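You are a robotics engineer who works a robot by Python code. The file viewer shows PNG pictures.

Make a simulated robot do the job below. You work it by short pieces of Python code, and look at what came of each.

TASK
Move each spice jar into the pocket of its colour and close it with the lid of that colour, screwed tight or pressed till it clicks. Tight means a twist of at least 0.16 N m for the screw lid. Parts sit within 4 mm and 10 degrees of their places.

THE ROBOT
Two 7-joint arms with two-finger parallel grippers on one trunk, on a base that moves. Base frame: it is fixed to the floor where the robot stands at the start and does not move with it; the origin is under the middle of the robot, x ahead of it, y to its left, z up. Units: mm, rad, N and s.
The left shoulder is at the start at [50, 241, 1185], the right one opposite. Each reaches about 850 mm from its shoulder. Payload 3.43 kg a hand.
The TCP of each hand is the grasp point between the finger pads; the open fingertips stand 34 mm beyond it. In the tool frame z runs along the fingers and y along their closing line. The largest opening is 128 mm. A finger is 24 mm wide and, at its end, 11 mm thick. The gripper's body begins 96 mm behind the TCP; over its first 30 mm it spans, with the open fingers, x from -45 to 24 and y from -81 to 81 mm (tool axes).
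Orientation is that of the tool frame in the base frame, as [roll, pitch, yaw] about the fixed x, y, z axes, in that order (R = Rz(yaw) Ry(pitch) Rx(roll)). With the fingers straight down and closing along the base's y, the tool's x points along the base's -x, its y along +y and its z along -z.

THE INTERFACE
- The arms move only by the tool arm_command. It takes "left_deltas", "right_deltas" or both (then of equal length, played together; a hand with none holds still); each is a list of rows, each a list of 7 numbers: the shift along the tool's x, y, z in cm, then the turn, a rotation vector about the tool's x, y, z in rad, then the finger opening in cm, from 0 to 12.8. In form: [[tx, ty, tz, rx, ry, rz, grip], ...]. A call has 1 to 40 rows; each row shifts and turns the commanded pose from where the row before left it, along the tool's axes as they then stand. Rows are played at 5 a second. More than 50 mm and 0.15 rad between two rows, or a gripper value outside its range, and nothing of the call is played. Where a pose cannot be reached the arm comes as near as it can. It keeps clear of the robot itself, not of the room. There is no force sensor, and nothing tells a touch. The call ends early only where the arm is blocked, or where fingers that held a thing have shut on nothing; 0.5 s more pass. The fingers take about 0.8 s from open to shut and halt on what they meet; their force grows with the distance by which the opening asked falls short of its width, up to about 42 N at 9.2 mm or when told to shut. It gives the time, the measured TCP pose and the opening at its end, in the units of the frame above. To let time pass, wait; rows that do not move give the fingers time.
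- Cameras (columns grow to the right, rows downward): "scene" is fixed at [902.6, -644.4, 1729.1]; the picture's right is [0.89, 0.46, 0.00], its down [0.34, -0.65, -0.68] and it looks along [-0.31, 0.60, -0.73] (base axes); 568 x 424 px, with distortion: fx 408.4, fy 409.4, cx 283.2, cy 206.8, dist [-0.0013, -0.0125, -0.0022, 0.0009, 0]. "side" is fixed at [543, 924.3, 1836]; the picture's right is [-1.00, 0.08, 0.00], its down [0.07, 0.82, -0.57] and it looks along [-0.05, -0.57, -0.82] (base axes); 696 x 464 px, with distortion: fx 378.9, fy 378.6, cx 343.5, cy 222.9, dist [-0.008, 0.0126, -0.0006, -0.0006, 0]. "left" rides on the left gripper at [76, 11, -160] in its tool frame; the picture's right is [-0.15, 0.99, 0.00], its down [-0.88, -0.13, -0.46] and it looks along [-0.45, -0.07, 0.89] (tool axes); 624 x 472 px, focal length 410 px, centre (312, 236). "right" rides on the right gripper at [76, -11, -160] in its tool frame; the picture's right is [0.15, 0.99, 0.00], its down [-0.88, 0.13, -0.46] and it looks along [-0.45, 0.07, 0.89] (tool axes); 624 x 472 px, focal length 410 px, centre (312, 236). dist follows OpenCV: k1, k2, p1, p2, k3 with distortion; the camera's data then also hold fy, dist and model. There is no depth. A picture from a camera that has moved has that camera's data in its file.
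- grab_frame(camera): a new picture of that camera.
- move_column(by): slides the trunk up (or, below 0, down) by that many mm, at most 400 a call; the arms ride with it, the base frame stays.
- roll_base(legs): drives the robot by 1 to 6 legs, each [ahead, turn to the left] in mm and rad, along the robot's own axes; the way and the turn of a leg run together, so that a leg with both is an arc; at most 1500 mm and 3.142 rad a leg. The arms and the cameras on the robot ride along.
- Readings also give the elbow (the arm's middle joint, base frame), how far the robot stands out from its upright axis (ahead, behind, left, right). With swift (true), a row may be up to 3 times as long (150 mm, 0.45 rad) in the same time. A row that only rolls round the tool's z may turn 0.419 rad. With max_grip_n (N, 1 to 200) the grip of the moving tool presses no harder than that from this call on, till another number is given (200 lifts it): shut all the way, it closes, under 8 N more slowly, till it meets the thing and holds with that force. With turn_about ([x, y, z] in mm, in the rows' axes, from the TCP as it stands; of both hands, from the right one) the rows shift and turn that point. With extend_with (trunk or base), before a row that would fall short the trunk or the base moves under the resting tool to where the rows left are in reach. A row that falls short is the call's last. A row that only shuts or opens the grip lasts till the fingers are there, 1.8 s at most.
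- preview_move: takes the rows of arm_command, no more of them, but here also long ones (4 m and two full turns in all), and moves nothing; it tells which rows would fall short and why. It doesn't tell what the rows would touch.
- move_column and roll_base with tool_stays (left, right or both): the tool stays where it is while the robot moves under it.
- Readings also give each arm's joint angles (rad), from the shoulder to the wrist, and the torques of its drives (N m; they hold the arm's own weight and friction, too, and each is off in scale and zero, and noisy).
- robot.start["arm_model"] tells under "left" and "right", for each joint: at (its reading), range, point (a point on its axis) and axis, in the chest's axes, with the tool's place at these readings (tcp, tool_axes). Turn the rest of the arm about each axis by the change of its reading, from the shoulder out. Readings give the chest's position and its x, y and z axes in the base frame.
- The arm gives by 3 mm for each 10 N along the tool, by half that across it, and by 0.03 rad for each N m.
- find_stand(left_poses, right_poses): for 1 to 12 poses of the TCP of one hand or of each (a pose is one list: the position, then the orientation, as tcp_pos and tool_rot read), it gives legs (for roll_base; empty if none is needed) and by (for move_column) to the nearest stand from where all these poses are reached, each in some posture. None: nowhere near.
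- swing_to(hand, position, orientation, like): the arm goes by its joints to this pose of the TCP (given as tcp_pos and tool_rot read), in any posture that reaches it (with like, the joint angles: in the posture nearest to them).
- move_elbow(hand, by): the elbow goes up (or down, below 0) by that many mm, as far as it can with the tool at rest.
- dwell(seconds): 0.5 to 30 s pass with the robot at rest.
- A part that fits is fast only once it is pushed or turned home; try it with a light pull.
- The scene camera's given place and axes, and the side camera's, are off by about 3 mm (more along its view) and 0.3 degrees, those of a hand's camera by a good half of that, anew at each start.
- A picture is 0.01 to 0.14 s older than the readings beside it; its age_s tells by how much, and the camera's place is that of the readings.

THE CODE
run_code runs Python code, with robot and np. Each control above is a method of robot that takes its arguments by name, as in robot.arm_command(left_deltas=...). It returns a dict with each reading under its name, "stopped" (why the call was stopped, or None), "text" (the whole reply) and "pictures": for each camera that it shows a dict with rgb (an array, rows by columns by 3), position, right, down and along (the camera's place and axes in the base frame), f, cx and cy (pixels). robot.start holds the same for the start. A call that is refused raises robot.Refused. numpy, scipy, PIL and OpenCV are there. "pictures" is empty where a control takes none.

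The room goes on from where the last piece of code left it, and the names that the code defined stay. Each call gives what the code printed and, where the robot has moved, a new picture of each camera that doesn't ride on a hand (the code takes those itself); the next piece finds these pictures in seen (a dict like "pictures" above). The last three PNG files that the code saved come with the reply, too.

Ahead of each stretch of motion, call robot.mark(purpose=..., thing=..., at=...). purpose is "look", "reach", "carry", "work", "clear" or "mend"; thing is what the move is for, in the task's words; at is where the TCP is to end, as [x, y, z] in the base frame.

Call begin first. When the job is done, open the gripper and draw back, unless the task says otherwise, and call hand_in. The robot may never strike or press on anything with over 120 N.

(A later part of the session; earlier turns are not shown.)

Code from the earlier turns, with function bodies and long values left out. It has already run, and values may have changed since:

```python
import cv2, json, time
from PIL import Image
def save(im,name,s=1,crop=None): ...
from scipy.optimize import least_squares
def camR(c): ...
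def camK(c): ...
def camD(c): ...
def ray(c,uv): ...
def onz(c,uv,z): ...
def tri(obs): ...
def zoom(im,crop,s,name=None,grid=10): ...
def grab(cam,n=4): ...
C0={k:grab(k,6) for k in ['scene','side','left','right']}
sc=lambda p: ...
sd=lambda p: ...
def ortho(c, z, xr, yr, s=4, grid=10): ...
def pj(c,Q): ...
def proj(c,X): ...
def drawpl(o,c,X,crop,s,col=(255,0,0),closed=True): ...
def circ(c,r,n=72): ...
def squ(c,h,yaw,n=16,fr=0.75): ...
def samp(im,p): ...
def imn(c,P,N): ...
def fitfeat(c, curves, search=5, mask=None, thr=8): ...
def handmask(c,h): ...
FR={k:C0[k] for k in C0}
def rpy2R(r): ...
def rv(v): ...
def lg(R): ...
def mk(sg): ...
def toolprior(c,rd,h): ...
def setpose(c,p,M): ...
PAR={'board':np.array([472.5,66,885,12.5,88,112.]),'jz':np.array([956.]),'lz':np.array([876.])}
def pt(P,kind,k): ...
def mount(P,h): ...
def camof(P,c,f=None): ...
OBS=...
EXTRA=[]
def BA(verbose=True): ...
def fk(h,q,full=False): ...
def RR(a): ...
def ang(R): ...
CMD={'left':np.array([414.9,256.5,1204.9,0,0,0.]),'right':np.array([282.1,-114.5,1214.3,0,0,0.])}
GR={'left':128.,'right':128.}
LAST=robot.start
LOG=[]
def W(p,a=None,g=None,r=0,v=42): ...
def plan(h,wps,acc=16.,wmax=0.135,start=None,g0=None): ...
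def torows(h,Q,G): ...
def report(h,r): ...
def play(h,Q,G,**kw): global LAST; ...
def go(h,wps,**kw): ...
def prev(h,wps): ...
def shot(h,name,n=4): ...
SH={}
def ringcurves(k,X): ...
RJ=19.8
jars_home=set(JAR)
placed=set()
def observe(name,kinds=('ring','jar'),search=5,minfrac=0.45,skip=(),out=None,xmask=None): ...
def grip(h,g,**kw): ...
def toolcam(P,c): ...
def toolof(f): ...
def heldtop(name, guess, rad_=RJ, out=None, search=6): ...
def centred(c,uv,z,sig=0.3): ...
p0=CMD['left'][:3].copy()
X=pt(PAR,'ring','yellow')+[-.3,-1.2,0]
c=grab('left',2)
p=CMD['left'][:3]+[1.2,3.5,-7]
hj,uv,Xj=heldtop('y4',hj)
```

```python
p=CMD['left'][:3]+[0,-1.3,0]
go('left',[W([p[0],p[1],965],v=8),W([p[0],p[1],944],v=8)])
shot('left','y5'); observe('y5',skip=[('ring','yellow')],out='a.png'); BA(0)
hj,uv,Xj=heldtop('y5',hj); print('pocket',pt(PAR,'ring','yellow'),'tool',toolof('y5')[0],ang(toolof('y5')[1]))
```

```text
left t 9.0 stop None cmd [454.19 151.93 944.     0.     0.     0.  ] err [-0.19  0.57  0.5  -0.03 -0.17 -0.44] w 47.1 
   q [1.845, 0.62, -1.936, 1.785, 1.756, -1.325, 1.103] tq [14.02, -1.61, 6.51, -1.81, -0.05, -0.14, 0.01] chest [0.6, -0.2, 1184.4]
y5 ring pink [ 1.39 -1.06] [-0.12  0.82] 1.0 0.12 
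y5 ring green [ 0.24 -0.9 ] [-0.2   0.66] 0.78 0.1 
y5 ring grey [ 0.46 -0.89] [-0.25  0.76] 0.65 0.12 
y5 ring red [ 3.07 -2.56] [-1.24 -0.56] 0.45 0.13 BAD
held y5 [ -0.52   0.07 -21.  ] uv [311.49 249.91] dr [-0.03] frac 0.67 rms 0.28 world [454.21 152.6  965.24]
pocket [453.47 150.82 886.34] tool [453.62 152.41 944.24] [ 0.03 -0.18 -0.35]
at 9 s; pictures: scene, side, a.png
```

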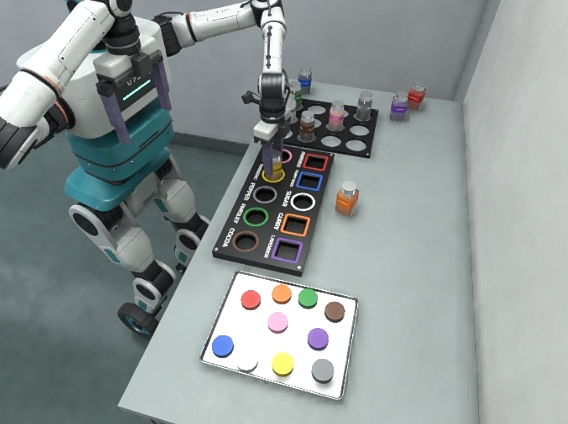

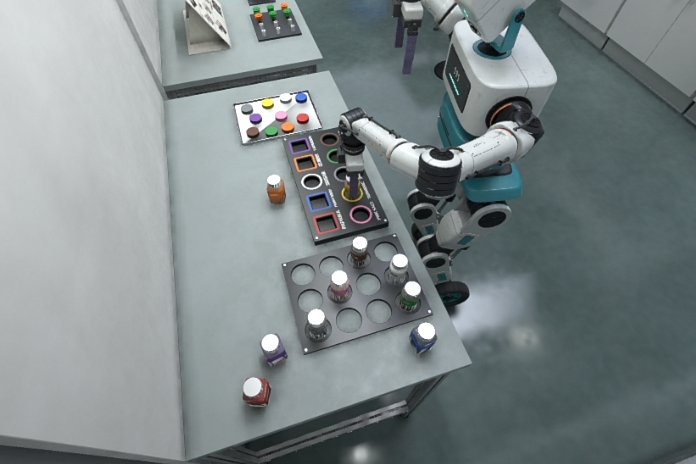

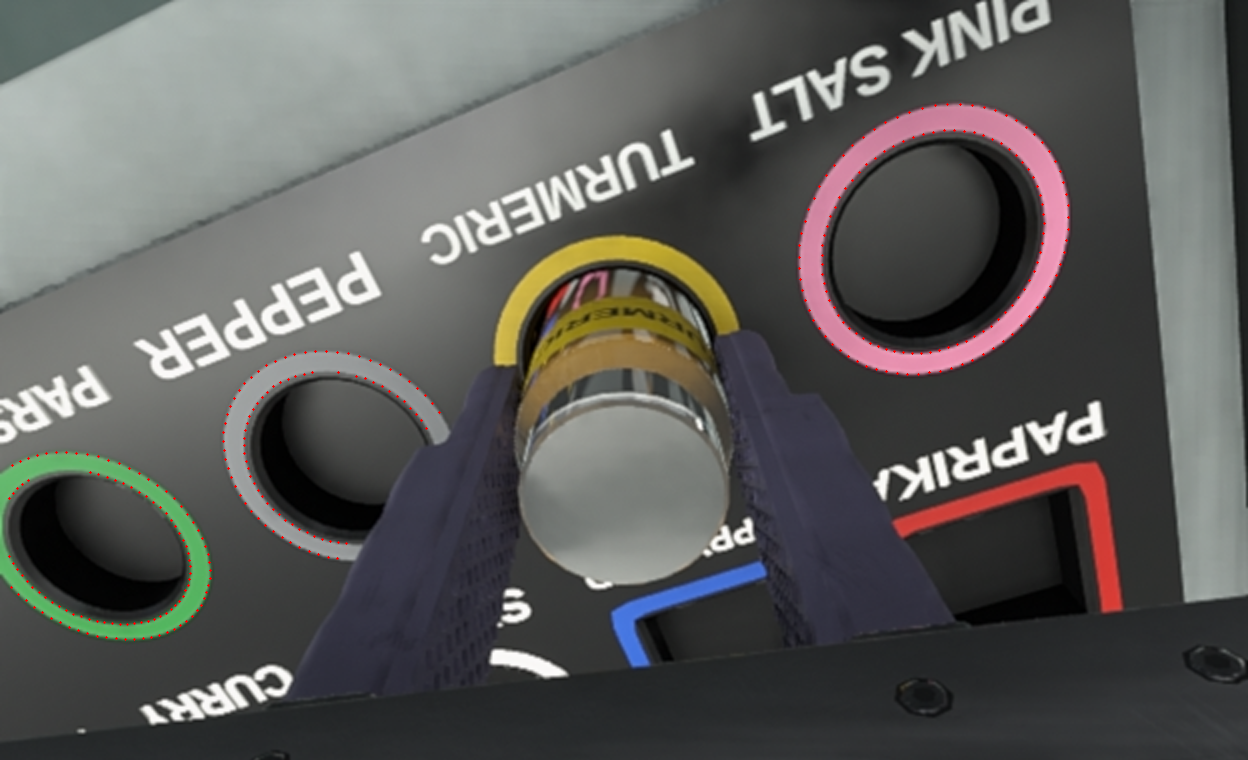

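```python
_plan=plan
def plan(h,wps,acc=11.,**k): return _plan(h,wps,acc=acc,**k)
def chain(h,parts):
    Q=[];G=[];s=CMD[h].copy();g=GR[h]
    for p in parts:
        if isinstance(p,list): q,gg=plan(h,p,start=s,g0=g); Q+=list(q);G+=gg
        else: Q.append(s.copy());G.append(g if p=='wait' else p)
        s=np.array(Q[-1]);g=G[-1]
    return Q,G
def split_play(h,Q,G,i,m1,m2,**kw):
    robot.mark(**m1); play(h,Q[:i],G[:i]); robot.mark(**m2); play(h,Q[i:],G[i:],**kw)
p=CMD['left'][:3]+[-.4,-1,-1]
go('left',[W(p,v=8)])
robot.mark(purpose='clear',thing='yellow spice jar',at=[p[0],p[1],1020])
grip('left',66); placed.add('yellow')
shot('left','y6'); observe('y6'); BA(0); heldtop('y6',hj)
x,y=PAR['jarbrown']
robot.mark(purpose='reach',thing='brown spice jar',at=[x,y,938])
go('left',[W([p[0],p[1],1045],0,r=40),W([x,y,1045],20,r=40),W([x,y,938],20,v=26)])
shot('left','b1'); observe('b1',out='a.png'); BA(0); print(PAR['jarbrown'],toolof('b1')[0])
```

```text
left t 9.5 stop None cmd [453.79 150.93 943.     0.     0.     0.  ] err [ 1.01  1.17 -0.2   0.02 -0.17 -0.21] w 47.1 
   q [1.841, 0.614, -1.937, 1.782, 1.752, -1.325, 1.105] tq [14.58, -1.76, 6.32, -1.73, 0.05, 0.04, 0.01] chest [0.5, -0.1, 1184.4]
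left t 10.7 stop None cmd [453.79 150.93 943.     0.     0.     0.  ] err [ 1.11  1.07 -0.1   0.02 -0.17 -0.21] w 66.3 
   q [1.841, 0.613, -1.937, 1.78, 1.752, -1.325, 1.105] tq [13.48, -0.7, 6.19, -1.55, 0.12, 0.01, -0.02] chest [0.5, -0.2, 1184.4]
y6 ring pink [-0.13  0.64] [-0.3   0.67] 1.0 0.12 
y6 ring green [0.07 0.35] [-0.33  0.55] 0.76 0.11 
y6 ring grey [-0.14  0.41] [-0.43  0.64] 0.51 0.12 
held y6 [ -0.01  -0.13 -21.  ] uv [310.84 249.02] dr [0.] frac 0.64 rms 0.29 world [454.41 151.4  963.64]
left t 14.1 stop None cmd [455.57 384.86 938.    20.     0.     0.  ] err [ 1.13  0.64 -0.1   0.14 -0.    0.09] w 66.3 
   q [1.915, 1.136, -2.049, 1.703, 1.691, -1.391, 0.871] tq [11.3, -3.31, 6.67, -1.14, 0.03, -0.02, -0.07] chest [0.5, -0.2, 1184.4]
b1 ring pink [-0.35 -1.65] [-0.21  0.84] 0.58 0.11 
b1 ring red [-0.21 -1.03] [-0.18  0.55] 0.88 0.13 
b1 jar brown [-0.1  -1.34] [-0.12] 0.74 0.22 
[455.36 384.78] [456.35 385.53 937.63]
at 14 s; pictures: scene, side, a.png
```

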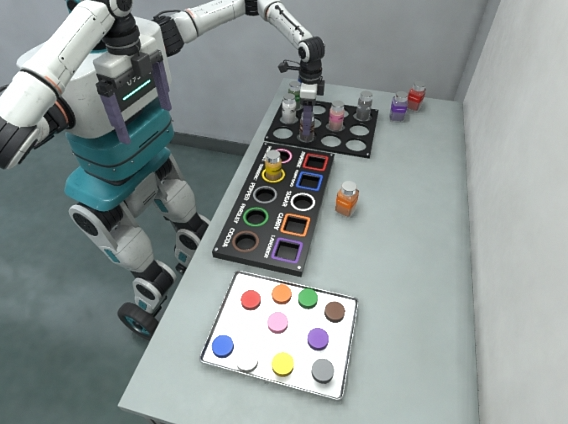

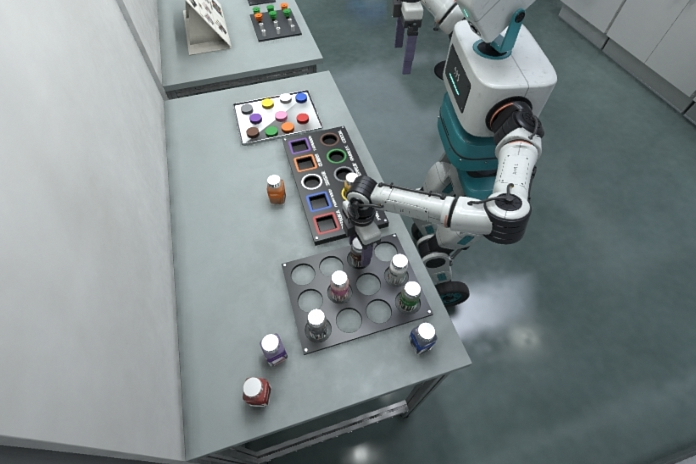

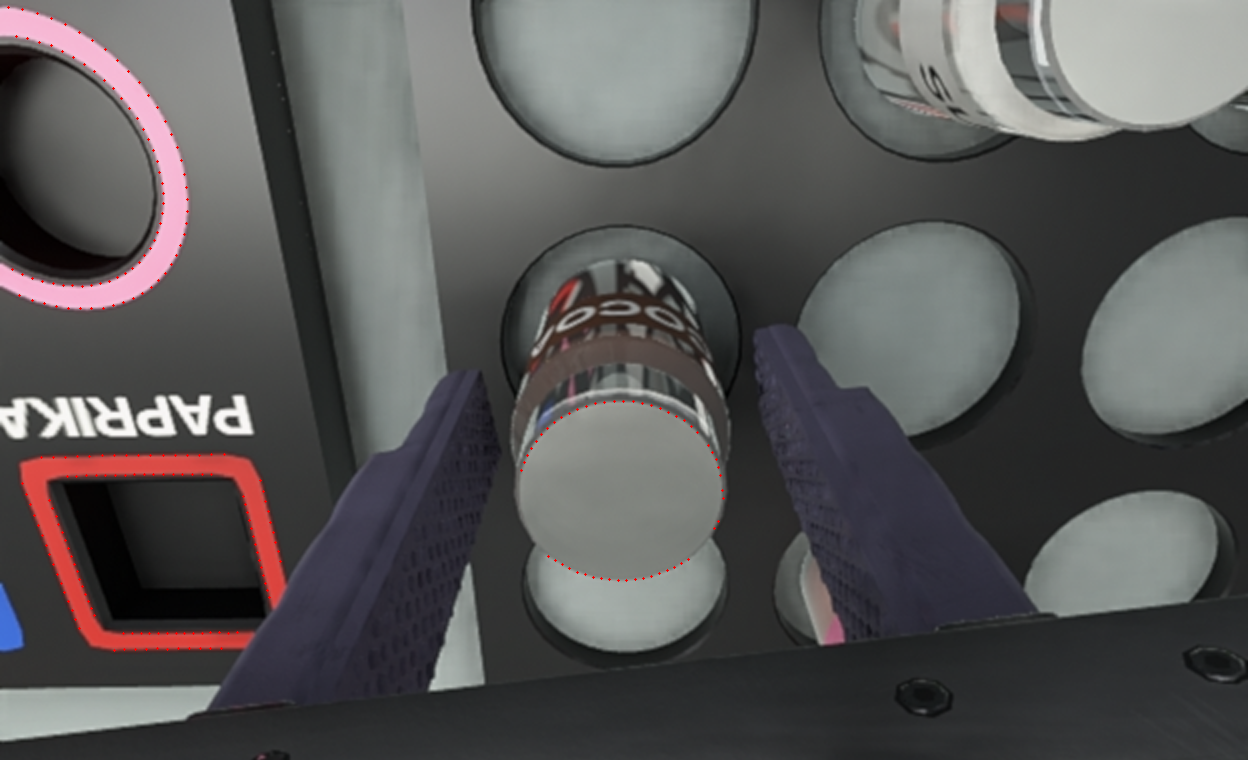

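```python
OFF={'left':np.array([.6,.7,-.1]),'right':np.zeros(3)}
import io,contextlib
def quiet(f,*a,**k):
    with contextlib.redirect_stdout(io.StringIO()): return f(*a,**k)
def locate(name,kinds=('ring','jar'),skip=(),out=None,search=5):
    # pose of this one frame from the known features; the map stays
    quiet(observe,name,kinds,search=search,skip=skip,out=out); os_=[o for o in OBS if o['f']==name]; c=FR[name]
    X=[pt(PAR,o['kind'],o['k']) for o in os_]
    def res(d):
        P=dict(PAR);P['fr'+name]=d; r=[d/np.array([.4,.4,.4,.6,.6,.6])]
        if os_: r.append(((proj(camof(P,c,name),X)-[o['uv'] for o in os_])/np.array([o['sig'] for o in os_])[:,None]).ravel())
        return np.concatenate(r)
    s=least_squares(res,np.zeros(6),loss='soft_l1',f_scale=2); PAR['fr'+name]=s.x
    p,R=toolof(name); print('loc',name,len(os_),'feat cost',round(s.cost,1),'tool',p,ang(R),'vs cmd',p-c['cmd'][:3])
HELD={}
def close_jar(k):
    grip('left',0); jars_home.discard(k); n=k+'_g'; shot('left',n); locate(n)
    p,R=toolof(n); g=R.T@(np.r_[PAR['jar'+k],PAR['jz']]-p)
    top,uv,X=heldtop(n,g); HELD['top']=top; HELD['bot']=top+R.T@np.array([0,0,-99.]); HELD['z0']=p[2]
    assert 44<LAST['left_gripper_width']<50
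def pocket_target(k,a):
    a=np.r_[np.atleast_1d(a),0,0][:3]
    return (pt(PAR,'ring',k)-RR(a)@HELD['bot']-OFF['left'])[:2]
def check_jar(k,n,out=None):
    shot('left',n); locate(n,skip=[('ring',k)],out=out); top,uv,X=heldtop(n,HELD['top']); p,R=toolof(n)
    e=(p+R@HELD['bot']-pt(PAR,'ring',k)); print('   top moved in hand',top-HELD['top'],' bottom - pocket',e); return e
def carry_jar(k,a,lift=127,via=None):
    p=CMD['left'][:3].copy(); x,y=pocket_target(k,a); z0=HELD['z0']
    wp=[W([p[0],p[1],z0+lift],r=35)]+(via or [])+[W([x,y,z0+lift],a,r=35),W([x,y,z0+34],a,v=22)]
    assert 'every row' in prev('left',wp)
    robot.mark(purpose='carry',thing=k+' spice jar',at=[x,y,z0+5])
    go('left',wp); return check_jar(k,k+'_h','a.png')
close_jar('brown'); e=carry_jar('brown',-15)
```

```text
left t 15.5 stop None cmd [455.57 384.86 938.    20.     0.     0.  ] err [ 1.23  0.54  0.1   0.03 -0.06 -0.03] w 47.4 
   q [1.915, 1.138, -2.049, 1.703, 1.691, -1.391, 0.871] tq [11.21, -3.93, 6.32, -1.23, 0.13, -0.04, -0.02] chest [0.5, -0.2, 1184.4]
loc brown_g 2 feat cost 1.6 tool [456.54 385.6  937.75] [20.05 -0.01  0.03] vs cmd [ 0.97  0.74 -0.25]
held brown_g [  1.21   0.21 -21.61] uv [311.31 247.03] dr [-0.17] frac 0.72 rms 0.23 world [455.34 385.37 959.36]
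22 rows: every row is in reach
left t 20.3 stop None cmd [ 511.12 -108.12  971.75  -15.      0.      0.  ] err [-0.22 -0.48  1.55 -0.1  -0.17  0.03] w 47.3 
   q [1.745, -0.281, -1.836, 0.777, 1.915, -1.478, 0.754] tq [16.0, 0.98, 4.64, -2.89, 0.01, 0.08, -0.03] chest [0.6, -0.2, 1184.5]
loc brown_h 2 feat cost 1.7 tool [ 510.87 -108.3   972.36] [-15.16  -0.22  -0.  ] vs cmd [-0.26 -0.18  0.61]
held brown_h [  1.19   0.14 -21.61] uv [311.15 247.1 ] dr [-0.17] frac 0.74 rms 0.2 world [ 509.84 -107.87  993.98]
   top moved in hand [-0.02 -0.07 -0.  ]  bottom - pocket [-1.15 -0.8   8.6 ]
at 20 s; pictures: scene, side, a.png
```

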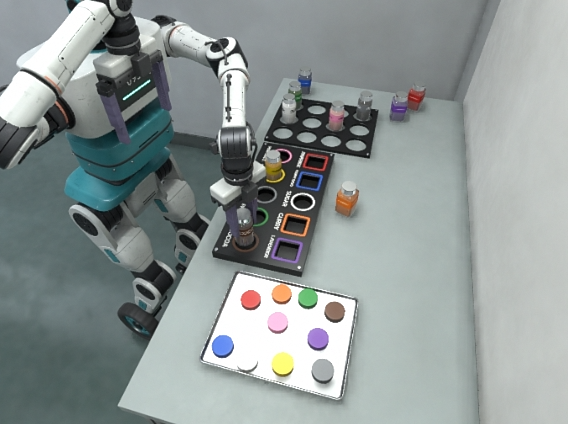

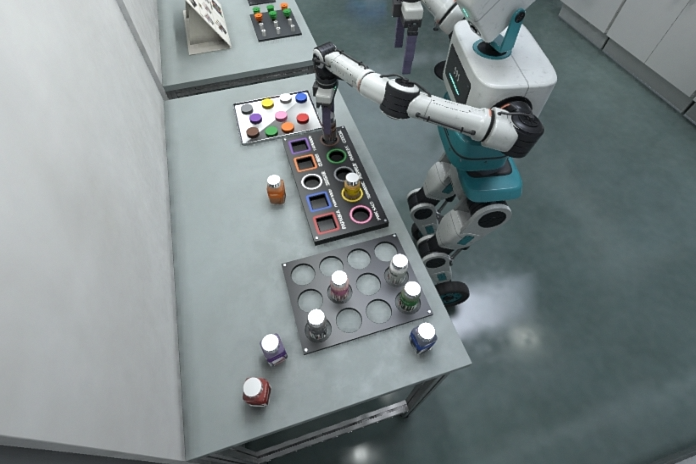

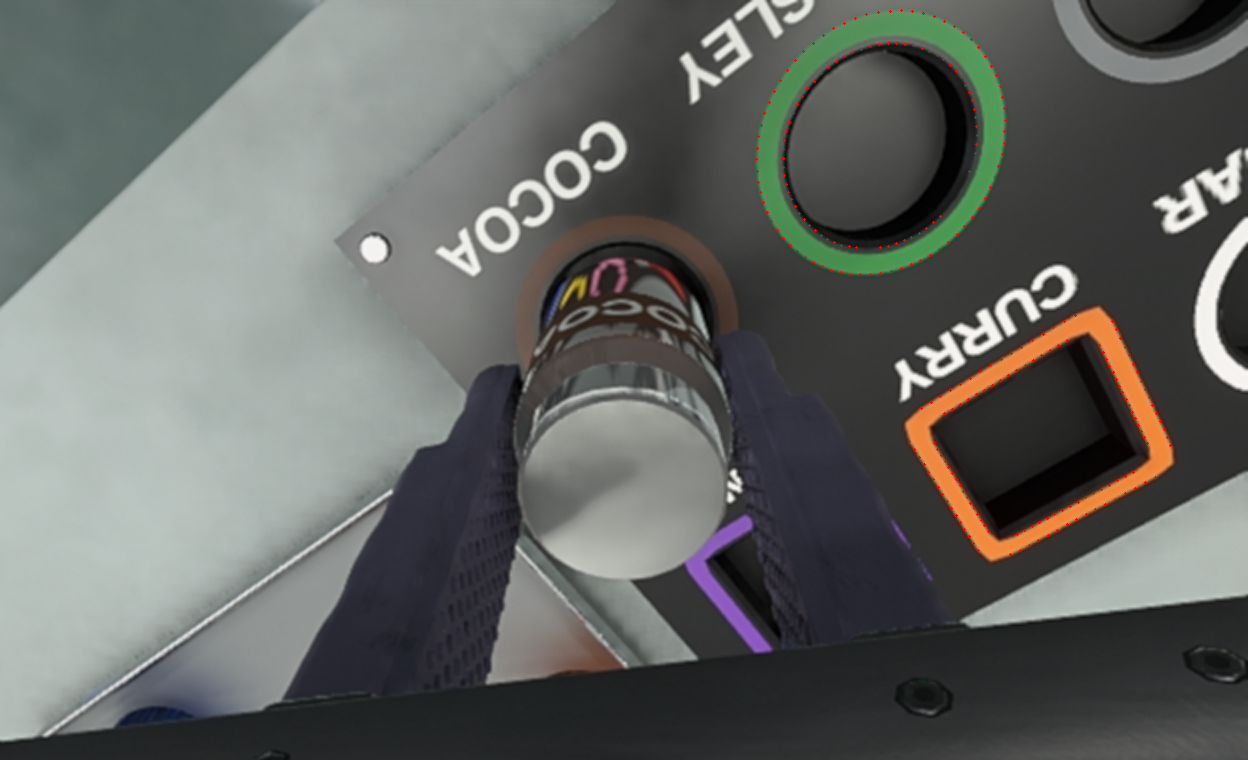

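```python
def insert_jar(k,e,gain=0.55):
    assert np.hypot(*e[:2])<2.6
    p=CMD['left'][:3]-gain*np.r_[e[:2],0]
    go('left',[W([p[0],p[1],p[2]-4],v=8),W([p[0],p[1],HELD['z0']+4.3],v=9)])
    e=check_jar(k,k+'_i'); assert e[2]<-18.5
def release_jar(k,g=66):
    p=CMD['left'][:3]; robot.mark(purpose='clear',thing=k+' spice jar',at=[p[0],p[1],1030])
    grip('left',g); placed.add(k); shot('left',k+'_r'); locate(k+'_r'); heldtop(k+'_r',HELD['top'])
def reach_jar(k,a,z=938,g=66):
    p=CMD['left'][:3].copy(); x,y=PAR['jar'+k]-OFF['left'][:2]
    wp=[W([p[0],p[1],1050],r=40),W([x,y,1050],a,g,r=min(40,1050-z)),W([x,y,z],a,v=26)]
    assert 'every row' in prev('left',wp)
    robot.mark(purpose='reach',thing=k+' spice jar',at=[x,y,938]); go('left',wp)
    shot('left',k+'_a'); locate(k+'_a',out='b.png')
insert_jar('brown',e); release_jar('brown'); reach_jar('green',35)
```

```text
left t 21.5 stop None cmd [ 511.76 -107.67  942.05  -15.      0.      0.  ] err [-1.46 -0.43  0.35 -0.1  -0.06  0.03] w 47.3 
   q [1.689, -0.279, -1.852, 0.787, 1.878, -1.435, 0.763] tq [15.14, 0.34, 4.47, -2.44, 0.07, -0.09, -0.03] chest [0.3, -0.2, 1184.6]
loc brown_i 1 feat cost 0.5 tool [ 510.92 -108.01  942.1 ] [-15.08  -0.07   0.06] vs cmd [-0.84 -0.34  0.05]
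held brown_i [  1.2    0.17 -21.61] uv [311.22 247.07] dr [-0.14] frac 0.72 rms 0.3 world [ 509.83 -107.56  963.72]
   top moved in hand [-0.01 -0.04 -0.  ]  bottom - pocket [ -0.87  -0.49 -21.65]
left t 22.2 stop None cmd [ 511.76 -107.67  942.05  -15.      0.      0.  ] err [ 0.04 -0.53  0.55 -0.1  -0.06  0.03] w 66.1 
   q [1.688, -0.278, -1.854, 0.787, 1.876, -1.433, 0.764] tq [15.56, 0.5, 4.42, -1.9, 0.1, 0.01, -0.02] chest [0.4, -0.2, 1184.5]
loc brown_r 1 feat cost 0.6 tool [ 510.54 -108.18  941.53] [-15.09  -0.08   0.  ] vs cmd [-1.22 -0.51 -0.52]
held brown_r [  0.65   0.14 -21.61] uv [311.36 248.31] dr [0.02] frac 0.81 rms 0.29 world [ 509.98 -107.88  963.15]
25 rows: every row is in reach
left t 27.6 stop None cmd [336.3  529.88 938.    35.     0.     0.  ] err [-0.8   0.92  0.2  -0.24 -0.06  0.21] w 66.1 
   q [2.075, 1.696, -2.049, 1.817, 1.515, -1.607, 0.742] tq [5.13, -6.19, 6.3, 0.19, 0.0, 0.07, -0.01] chest [0.3, 1.4, 1183.0]
loc green_a 2 feat cost 1.8 tool [335.02 531.54 938.44] [34.82 -0.03  0.19] vs cmd [-1.28  1.66  0.44]
at 28 s; pictures: scene, side, b.png
```

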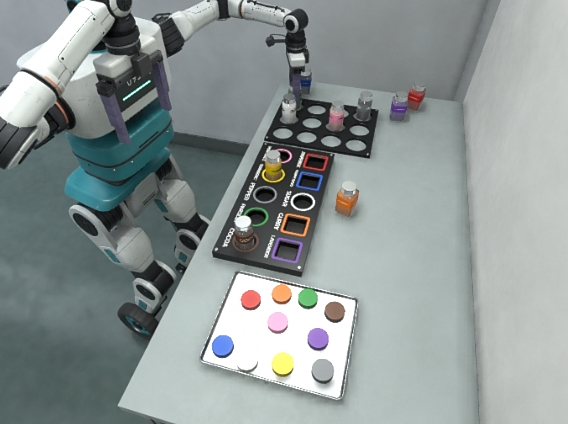

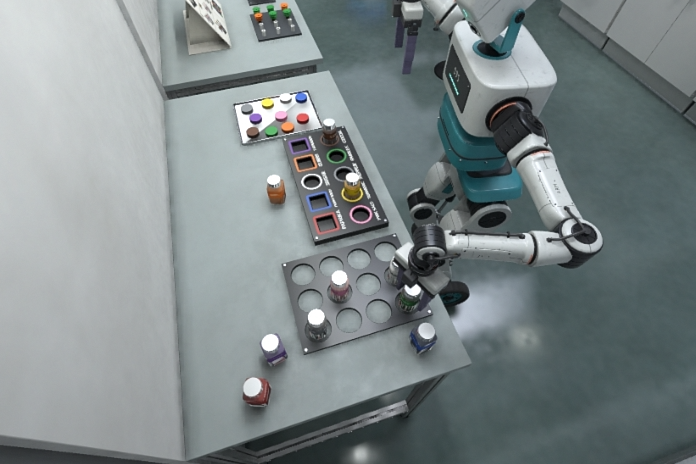

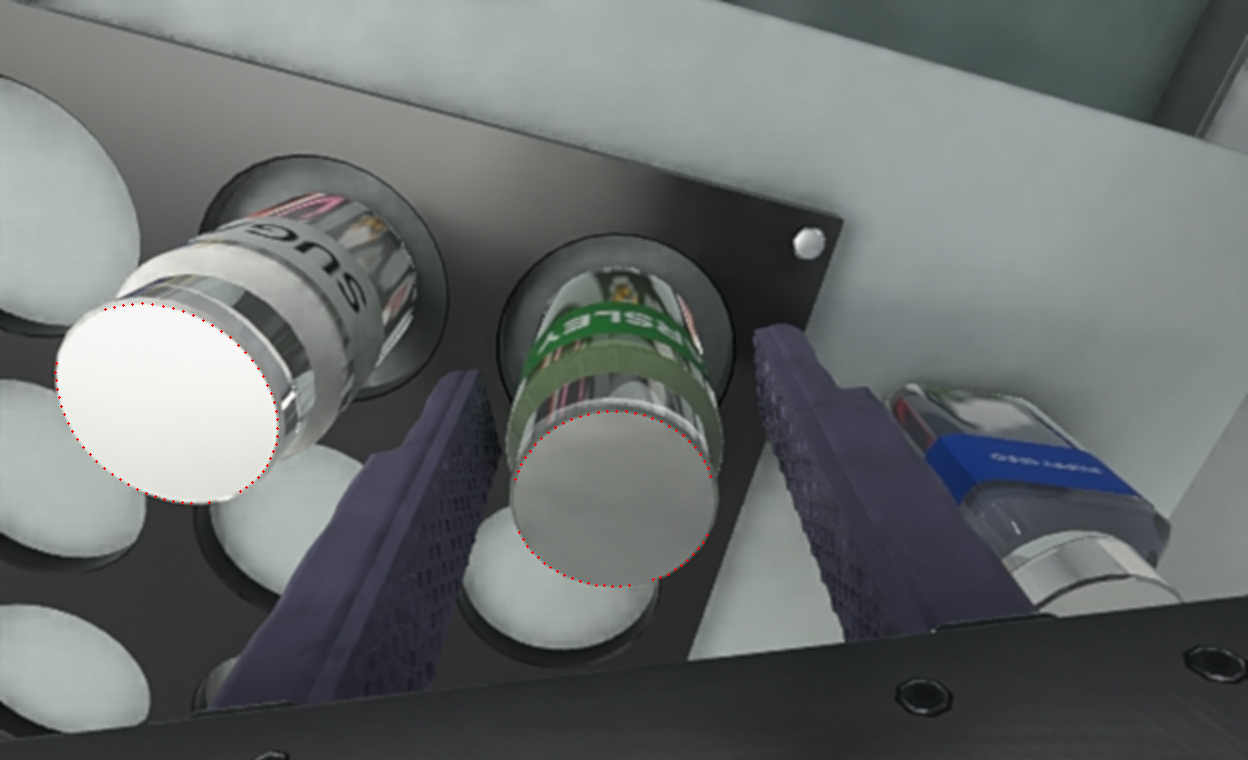

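```python
OFF['left']=np.array([0.,.4,0])
close_jar('green'); e=carry_jar('green',-10)
insert_jar('green',e); release_jar('green'); reach_jar('white',25)
cc=camof(PAR,SH['green_a'],'green_a')
for a,b,z in [((972,482),(1135,495),925),((940,435),(1075,447),900)]:
    A=onz(cc,np.array([a,b])/2,z); d=A[1]-A[0]; print(A,np.degrees(np.arctan2(d[1],d[0]))-90)
a=zoom(SH['green_a']['rgb'],(430,180,610,320),6,grid=20); b=zoom(C0['left']['rgb'],(225,280,285,350),12)
Image.fromarray(np.hstack([a,b])).save('a.png')
```

```text
left t 29.1 stop None cmd [336.3  529.88 938.    35.     0.     0.  ] err [-0.6   0.42  0.1  -0.24  0.06  0.21] w 46.7 
   q [2.073, 1.695, -2.049, 1.819, 1.515, -1.607, 0.744] tq [5.41, -7.09, 6.31, -0.18, 0.08, -0.04, -0.01] chest [0.3, 1.4, 1183.0]
loc green_g 1 feat cost 0.2 tool [335.19 531.1  938.31] [34.77 -0.    0.22] vs cmd [-1.11  1.22  0.31]
held green_g [ -1.28   0.37 -21.05] uv [312.66 251.84] dr [-0.19] frac 0.69 rms 0.28 world [336.08 532.06 959.36]
24 rows: every row is in reach
left t 34.4 stop None cmd [490.27 -21.21 972.31 -10.     0.     0.  ] err [ 1.13 -0.29  0.09  0.23 -0.11  0.21] w 46.6 
   q [1.824, 0.061, -1.864, 1.278, 1.899, -1.391, 0.979] tq [16.52, 0.03, 6.36, -2.81, 0.14, -0.09, -0.06] chest [0.1, 0.4, 1184.1]
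loc green_h 2 feat cost 0.2 tool [490.1  -21.57 972.35] [-9.76 -0.16  0.14] vs cmd [-0.17 -0.36  0.04]
held green_h [ -1.32   0.32 -21.05] uv [312.56 251.95] dr [-0.18] frac 0.69 rms 0.25 world [491.51 -21.54 993.4 ]
   top moved in hand [-0.04 -0.04 -0.  ]  bottom - pocket [-0.35 -0.53  8.03]
left t 35.5 stop None cmd [490.46 -20.92 942.61 -10.     0.     0.  ] err [ 0.94  1.92  1.49  0.23 -0.11  0.21] w 46.6 
   q [1.772, 0.059, -1.885, 1.279, 1.857, -1.349, 0.986] tq [14.81, 0.82, 5.3, -1.85, -0.12, 0.0, 0.03] chest [0.0, 0.4, 1184.2]
loc green_i 2 feat cost 3.1 tool [490.9  -20.33 943.33] [-9.74 -0.13  0.1 ] vs cmd [0.44 0.59 0.72]
held green_i [ -1.33   0.3  -21.05] uv [312.5  251.97] dr [-0.16] frac 0.67 rms 0.22 world [492.3  -20.31 964.38]
   top moved in hand [-0.05 -0.07 -0.  ]  bottom - pocket [  0.48   0.64 -20.99]
left t 36.3 stop None cmd [490.46 -20.92 942.61 -10.     0.     0.  ] err [ 1.74  1.32 -0.81 -0.35 -0.06  0.15] w 65.5 
   q [1.77, 0.059, -1.885, 1.283, 1.854, -1.346, 0.979] tq [15.39, 0.65, 5.8, -1.9, 0.11, 0.07, -0.01] chest [0.1, 0.4, 1184.1]
loc green_r 2 feat cost 0.1 tool [490.89 -20.19 942.03] [-10.3   -0.04   0.14] vs cmd [ 0.43  0.74 -0.58]
held green_r [ -1.76   0.05 -21.06] uv [312.04 253.01] dr [0.03] frac 0.67 rms 0.24 world [492.63 -20.5  963.09]
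21 rows: every row is in reach
left t 41.0 stop None cmd [355.13 448.2  938.    25.     0.     0.  ] err [-0.23  1.3   0.8  -0.16 -0.23  0.09] w 65.5 
   q [1.977, 1.559, -2.014, 1.97, 1.562, -1.539, 0.846] tq [6.66, -4.67, 6.26, -0.21, -0.01, 0.06, 0.02] chest [0.0, 0.4, 1183.6]
loc white_a 1 feat cost 0.1 tool [354.63 449.76 938.36] [24.92 -0.2   0.12] vs cmd [-0.5   1.56  0.36]
[[311.01 613.41 925.  ]
 [296.39 651.18 925.  ]] 21.162894222892803
[[309.73 613.74 900.  ]
 [296.54 648.53 900.  ]] 20.768112186227455
at 41 s; pictures: scene, side, b.png, a.png
```

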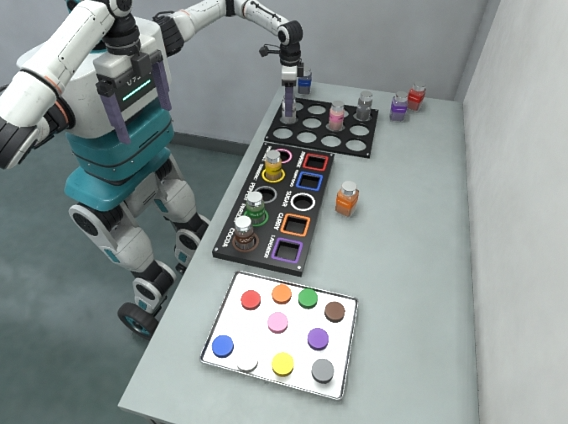

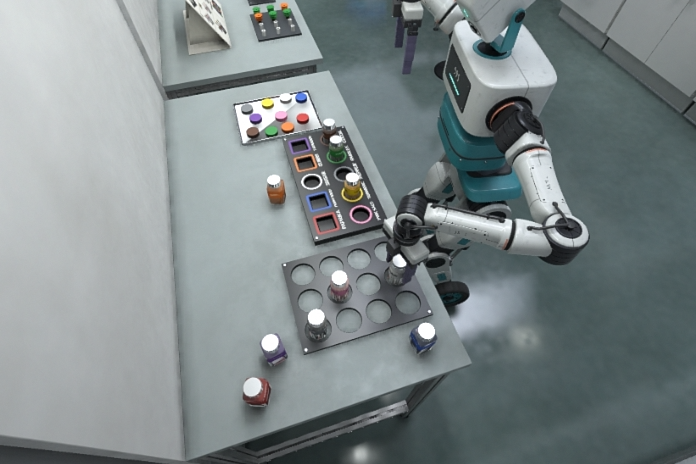

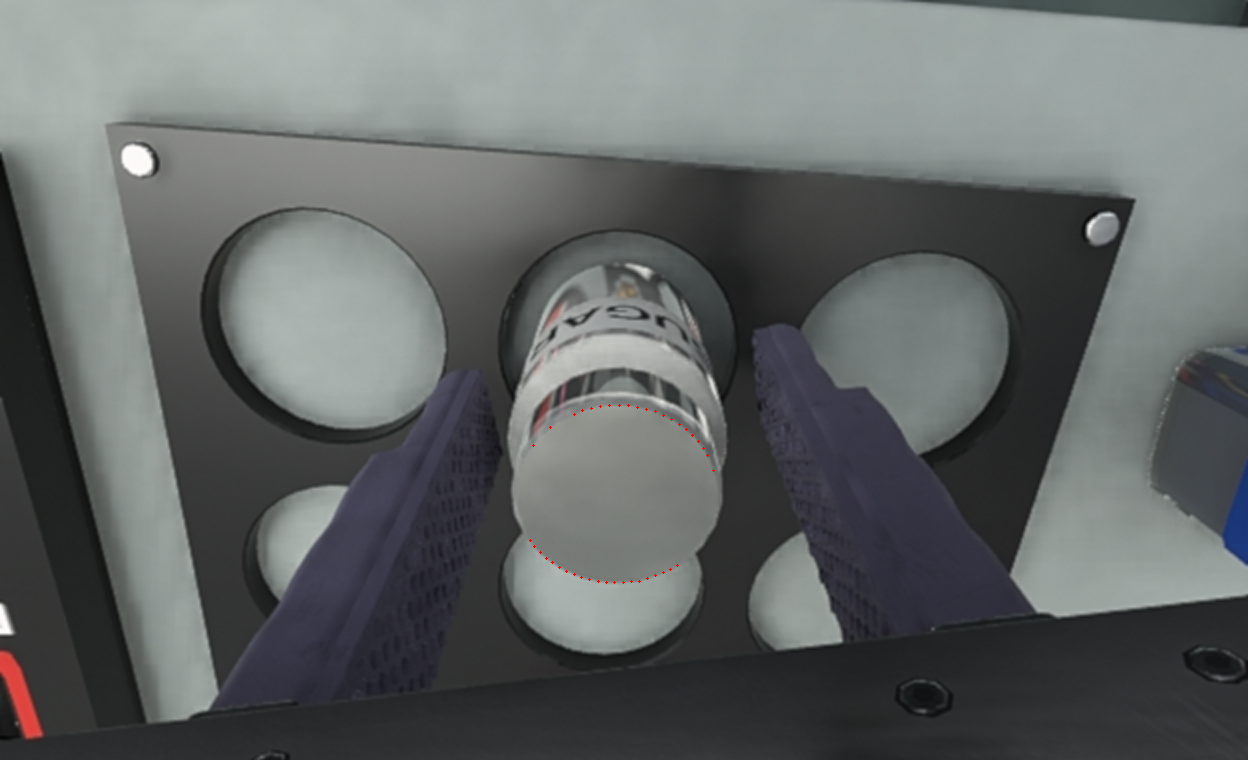

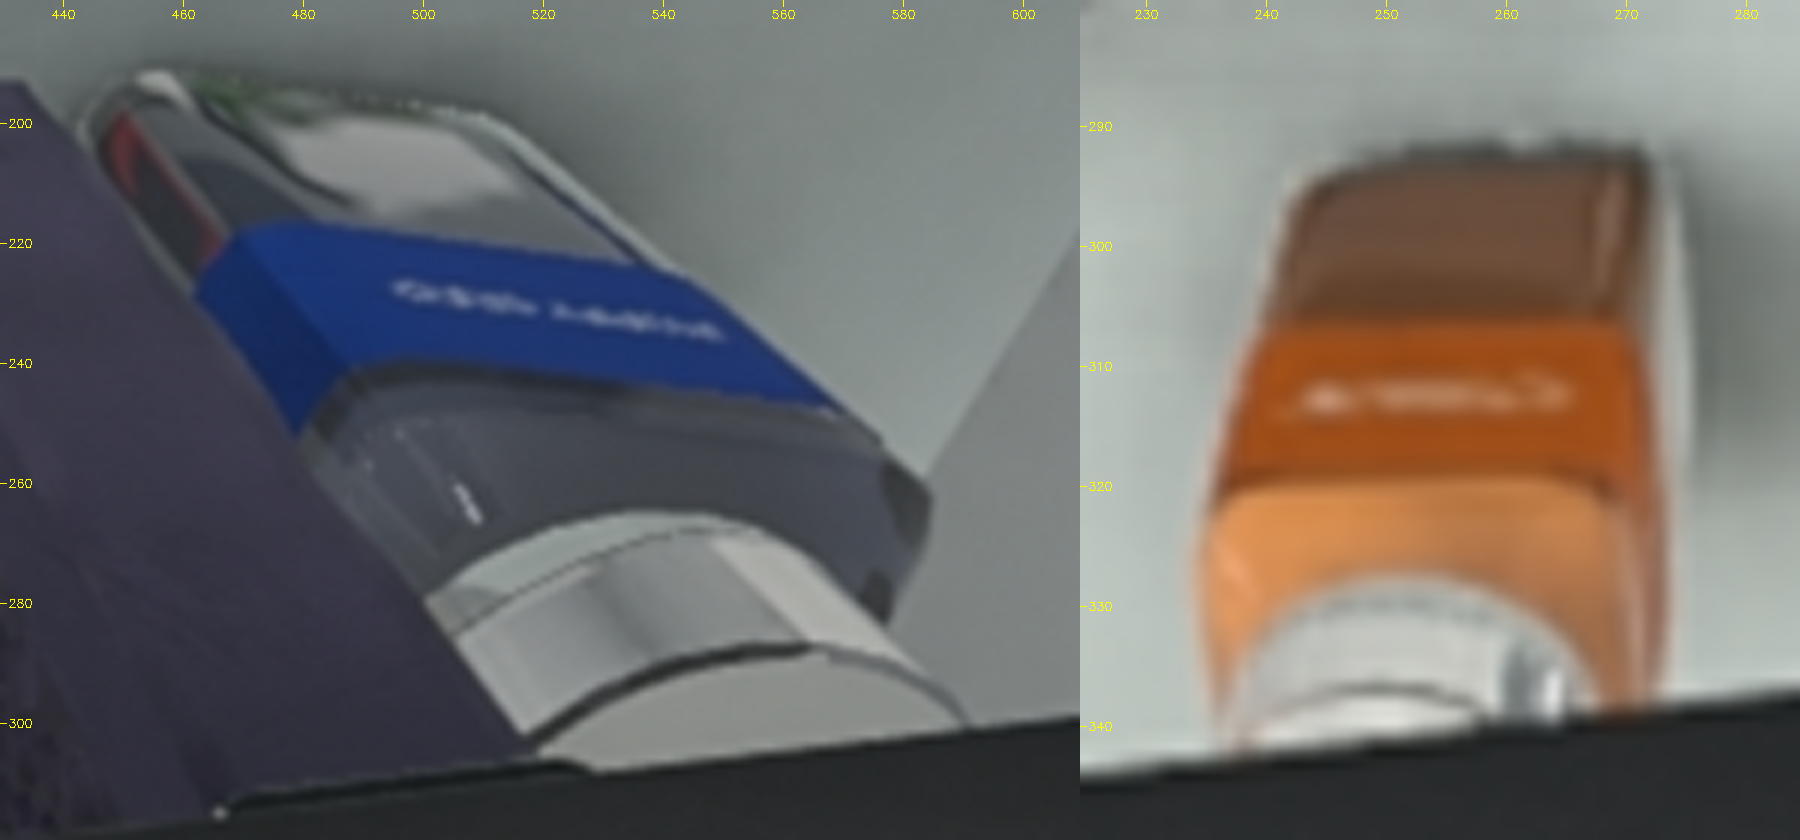

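```python
OFF['left']=np.array([0.,.5,0])
close_jar('white'); e=carry_jar('white',0)
insert_jar('white',e); release_jar('white'); reach_jar('blue',21,g=72)
c=camof(PAR,SH['blue_a'],'blue_a'); x,y=PAR['jarblue']
Image.fromarray(np.hstack([ortho(c,925,(x-50,x+50),(y-50,y+50),8),zoom(c['rgb'],(232,115,392,315),4,grid=20)])).save('a.png')
```

```text
left t 42.3 stop None cmd [355.13 448.2  938.    25.     0.     0.  ] err [ 0.07  2.4   0.7  -0.16 -0.23  0.09] w 47.2 
   q [1.977, 1.557, -2.014, 1.967, 1.562, -1.538, 0.845] tq [6.81, -5.23, 6.15, -0.39, 0.1, -0.02, -0.01] chest [0.0, 0.4, 1183.6]
loc white_g 0 feat cost 0.0 tool [354.93 450.51 938.15] [24.89 -0.21  0.11] vs cmd [-0.21  2.32  0.15]
held white_g [  1.99   0.41 -21.2 ] uv [311.52 244.69] dr [0.62] frac 0.83 rms 0.29 world [353.03 450.04 959.36]
20 rows: every row is in reach
left t 46.8 stop None cmd [583.45  88.43 972.15   0.     0.     0.  ] err [ 1.65 -0.23 -1.85 -0.15 -0.06 -0.15] w 47.2 
   q [1.768, 0.182, -1.897, 0.984, 1.897, -1.442, 0.745] tq [18.13, 0.06, 5.31, -2.19, 0.01, 0.1, 0.02] chest [0.1, 0.4, 1183.9]
loc white_h 3 feat cost 1.3 tool [584.83  88.62 970.13] [-0.2  -0.05 -0.14] vs cmd [ 1.38  0.19 -2.03]
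held white_h [  1.16   0.3  -21.21] uv [311.57 246.6 ] dr [-0.22] frac 0.79 rms 0.25 world [583.69  88.98 991.33]
   top moved in hand [-0.83 -0.1  -0.  ]  bottom - pocket [ 1.3  -0.49  5.96]
left t 47.9 stop None cmd [582.73  88.69 942.45   0.     0.     0.  ] err [ 0.67 -0.29  1.25 -0.15 -0.06 -0.03] w 47.2 
   q [1.721, 0.187, -1.904, 1.0, 1.866, -1.4, 0.759] tq [15.47, -0.93, 4.28, -2.1, 0.02, 0.06, -0.05] chest [-0.1, -0.2, 1184.9]
loc white_i 3 feat cost 0.7 tool [582.22  88.7  943.14] [-0.16 -0.07 -0.02] vs cmd [-0.51  0.    0.69]
held white_i [  1.18  -0.19 -21.21] uv [310.3  246.72] dr [-0.02] frac 0.65 rms 0.35 world [581.06  88.51 964.34]
   top moved in hand [-0.81 -0.6  -0.  ]  bottom - pocket [ -1.32  -0.25 -21.03]
left t 48.6 stop None cmd [582.73  88.69 942.45   0.     0.     0.  ] err [-0.73  0.01 -1.25 -0.15 -0.11 -0.03] w 66.4 
   q [1.719, 0.187, -1.906, 1.002, 1.864, -1.398, 0.761] tq [17.85, 0.1, 5.16, -1.81, 0.07, 0.08, 0.01] chest [0.3, -0.1, 1184.7]
loc white_r 3 feat cost 1.7 tool [582.23  88.87 940.68] [-0.14 -0.15 -0.03] vs cmd [-0.51  0.18 -1.77]
held white_r [ -0.11  -0.68 -21.21] uv [309.55 249.79] dr [0.3] frac 0.65 rms 0.3 world [582.39  88.21 961.89]
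24 rows: every row is in reach
left t 53.9 stop None cmd [324.32 640.7  938.    21.     0.     0.  ] err [ 0.08  0.9   1.6  -0.17 -0.   -0.09] w 72.5 
   q [2.117, 1.688, -2.072, 1.431, 1.506, -1.606, 0.12] tq [5.2, -8.87, 5.95, -0.22, 0.17, 0.08, -0.07] chest [0.4, -0.1, 1185.3]
loc blue_a 1 feat cost 1.2 tool [324.95 642.46 939.46] [20.79 -0.09 -0.05] vs cmd [0.63 1.77 1.46]
at 54 s; pictures: scene, side, b.png, a.png
```

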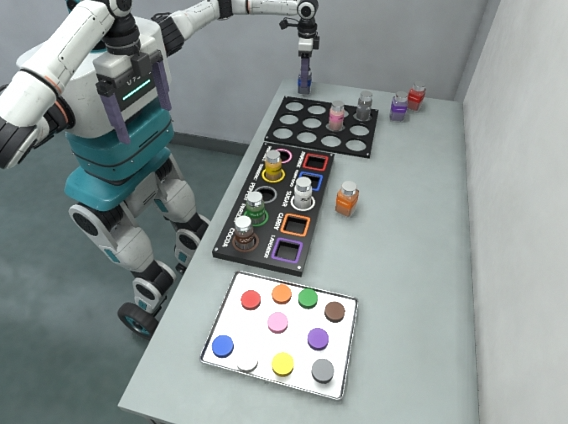

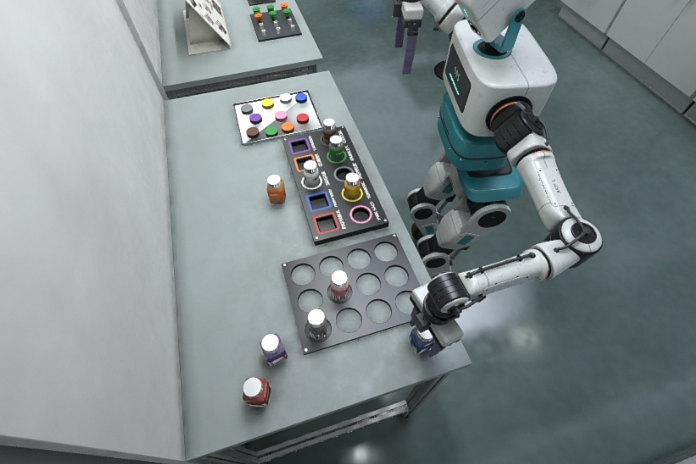

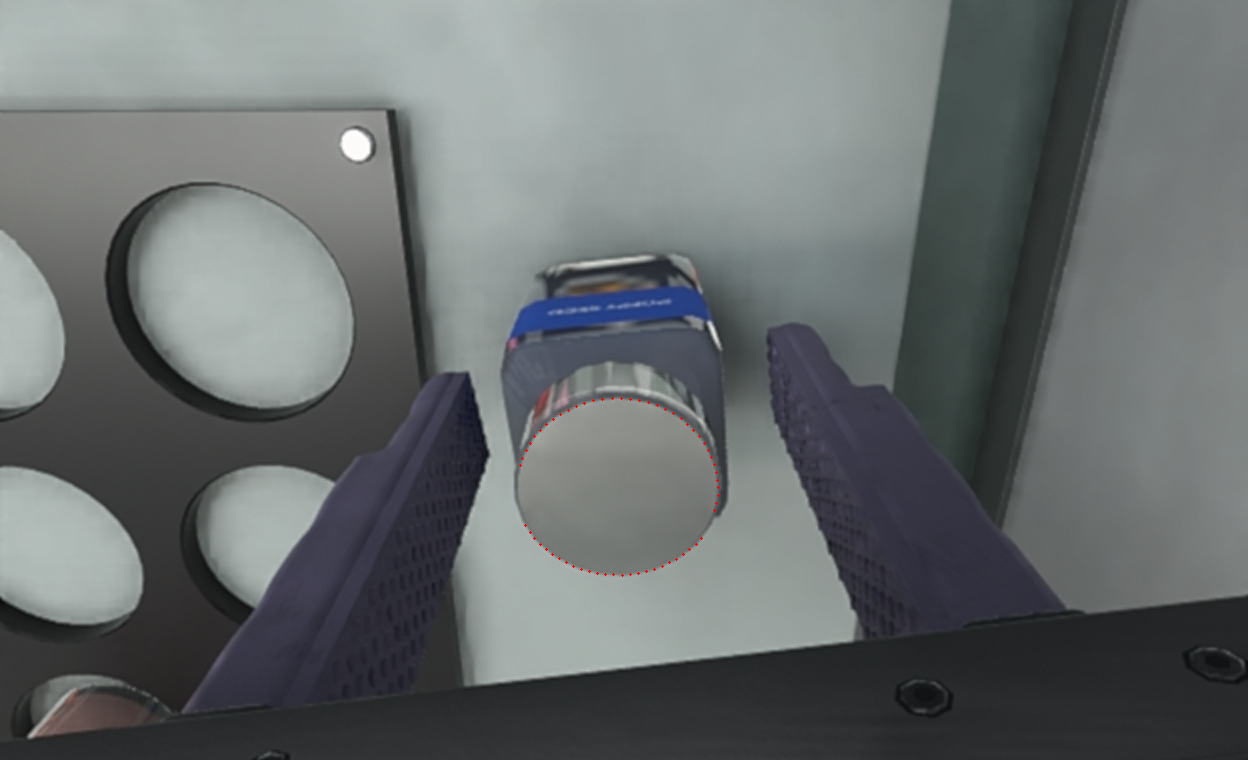

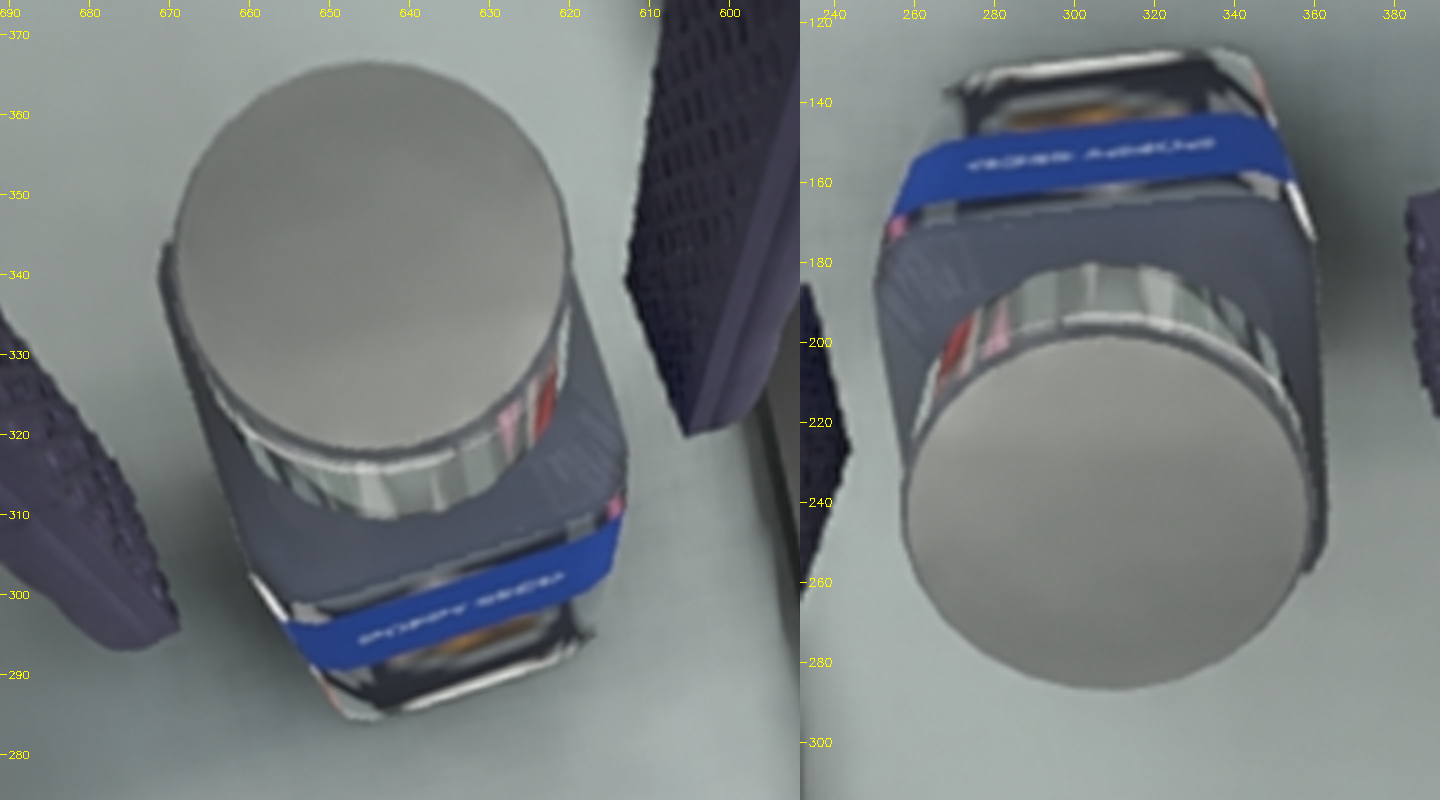

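```python
def close_jar(k,adj=None):
    if adj is None: grip('left',0)
    else: q=CMD['left']+np.array(adj,float); play('left',[q,q],[GR['left'],0])
    jars_home.discard(k); n=k+'_g'; shot('left',n); locate(n)
    p,R=toolof(n); g=R.T@(np.r_[PAR['jar'+k],PAR['jz']]-p)
    top,uv,X=heldtop(n,g); HELD['top']=top; HELD['bot']=top+R.T@np.array([0,0,-99.]); HELD['z0']=p[2]
    assert 44<LAST['left_gripper_width']<50
close_jar('blue',[-.5,-1,-.5,-2.3,0,0]); e=carry_jar('blue',12.6)
c=camof(PAR,SH['blue_h'],'blue_h'); x,y,_=pt(PAR,'ring','blue')
Image.fromarray(ortho(c,886,(x-60,x+60),(y-60,y+60),8)).save('b.png')
```

```text
left t 55.6 stop None cmd [323.82 639.7  937.5   18.7    0.     0.  ] err [ 0.98  1.2   1.9   0.07 -0.   -0.09] w 47.8 
   q [2.114, 1.691, -2.07, 1.438, 1.506, -1.602, 0.089] tq [5.43, -7.97, 6.38, 0.01, 0.11, -0.01, -0.04] chest [0.4, -0.1, 1185.3]
loc blue_g 0 feat cost 0.0 tool [324.2  641.61 939.23] [18.77 -0.05 -0.14] vs cmd [0.38 1.91 1.73]
held blue_g [ -0.57   0.07 -20.13] uv [311.62 249.22] dr [-0.14] frac 0.86 rms 0.25 world [324.72 641.91 959.36]
22 rows: every row is in reach
left t 60.4 stop None cmd [562.15 174.1  973.23  12.6    0.     0.  ] err [-0.65 -0.   -0.73 -0.13  0.06 -0.03] w 47.8 
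   q [1.81, 0.463, -1.902, 1.26, 1.845, -1.428, 0.96] tq [17.51, -1.23, 6.4, -2.1, 0.09, 0.04, -0.03] chest [1.0, -0.5, 1185.5]
loc blue_h 2 feat cost 0.5 tool [561.45 175.31 972.75] [12.46 -0.03  0.  ] vs cmd [-0.7   1.21 -0.48]
held blue_h [ -0.65   0.05 -20.13] uv [311.62 249.39] dr [-0.12] frac 0.83 rms 0.22 world [562.08 175.51 992.88]
   top moved in hand [-0.07 -0.01 -0.  ]  bottom - pocket [-0.74  0.71  7.51]
at 60 s; pictures: scene, side, a.png, b.png
```

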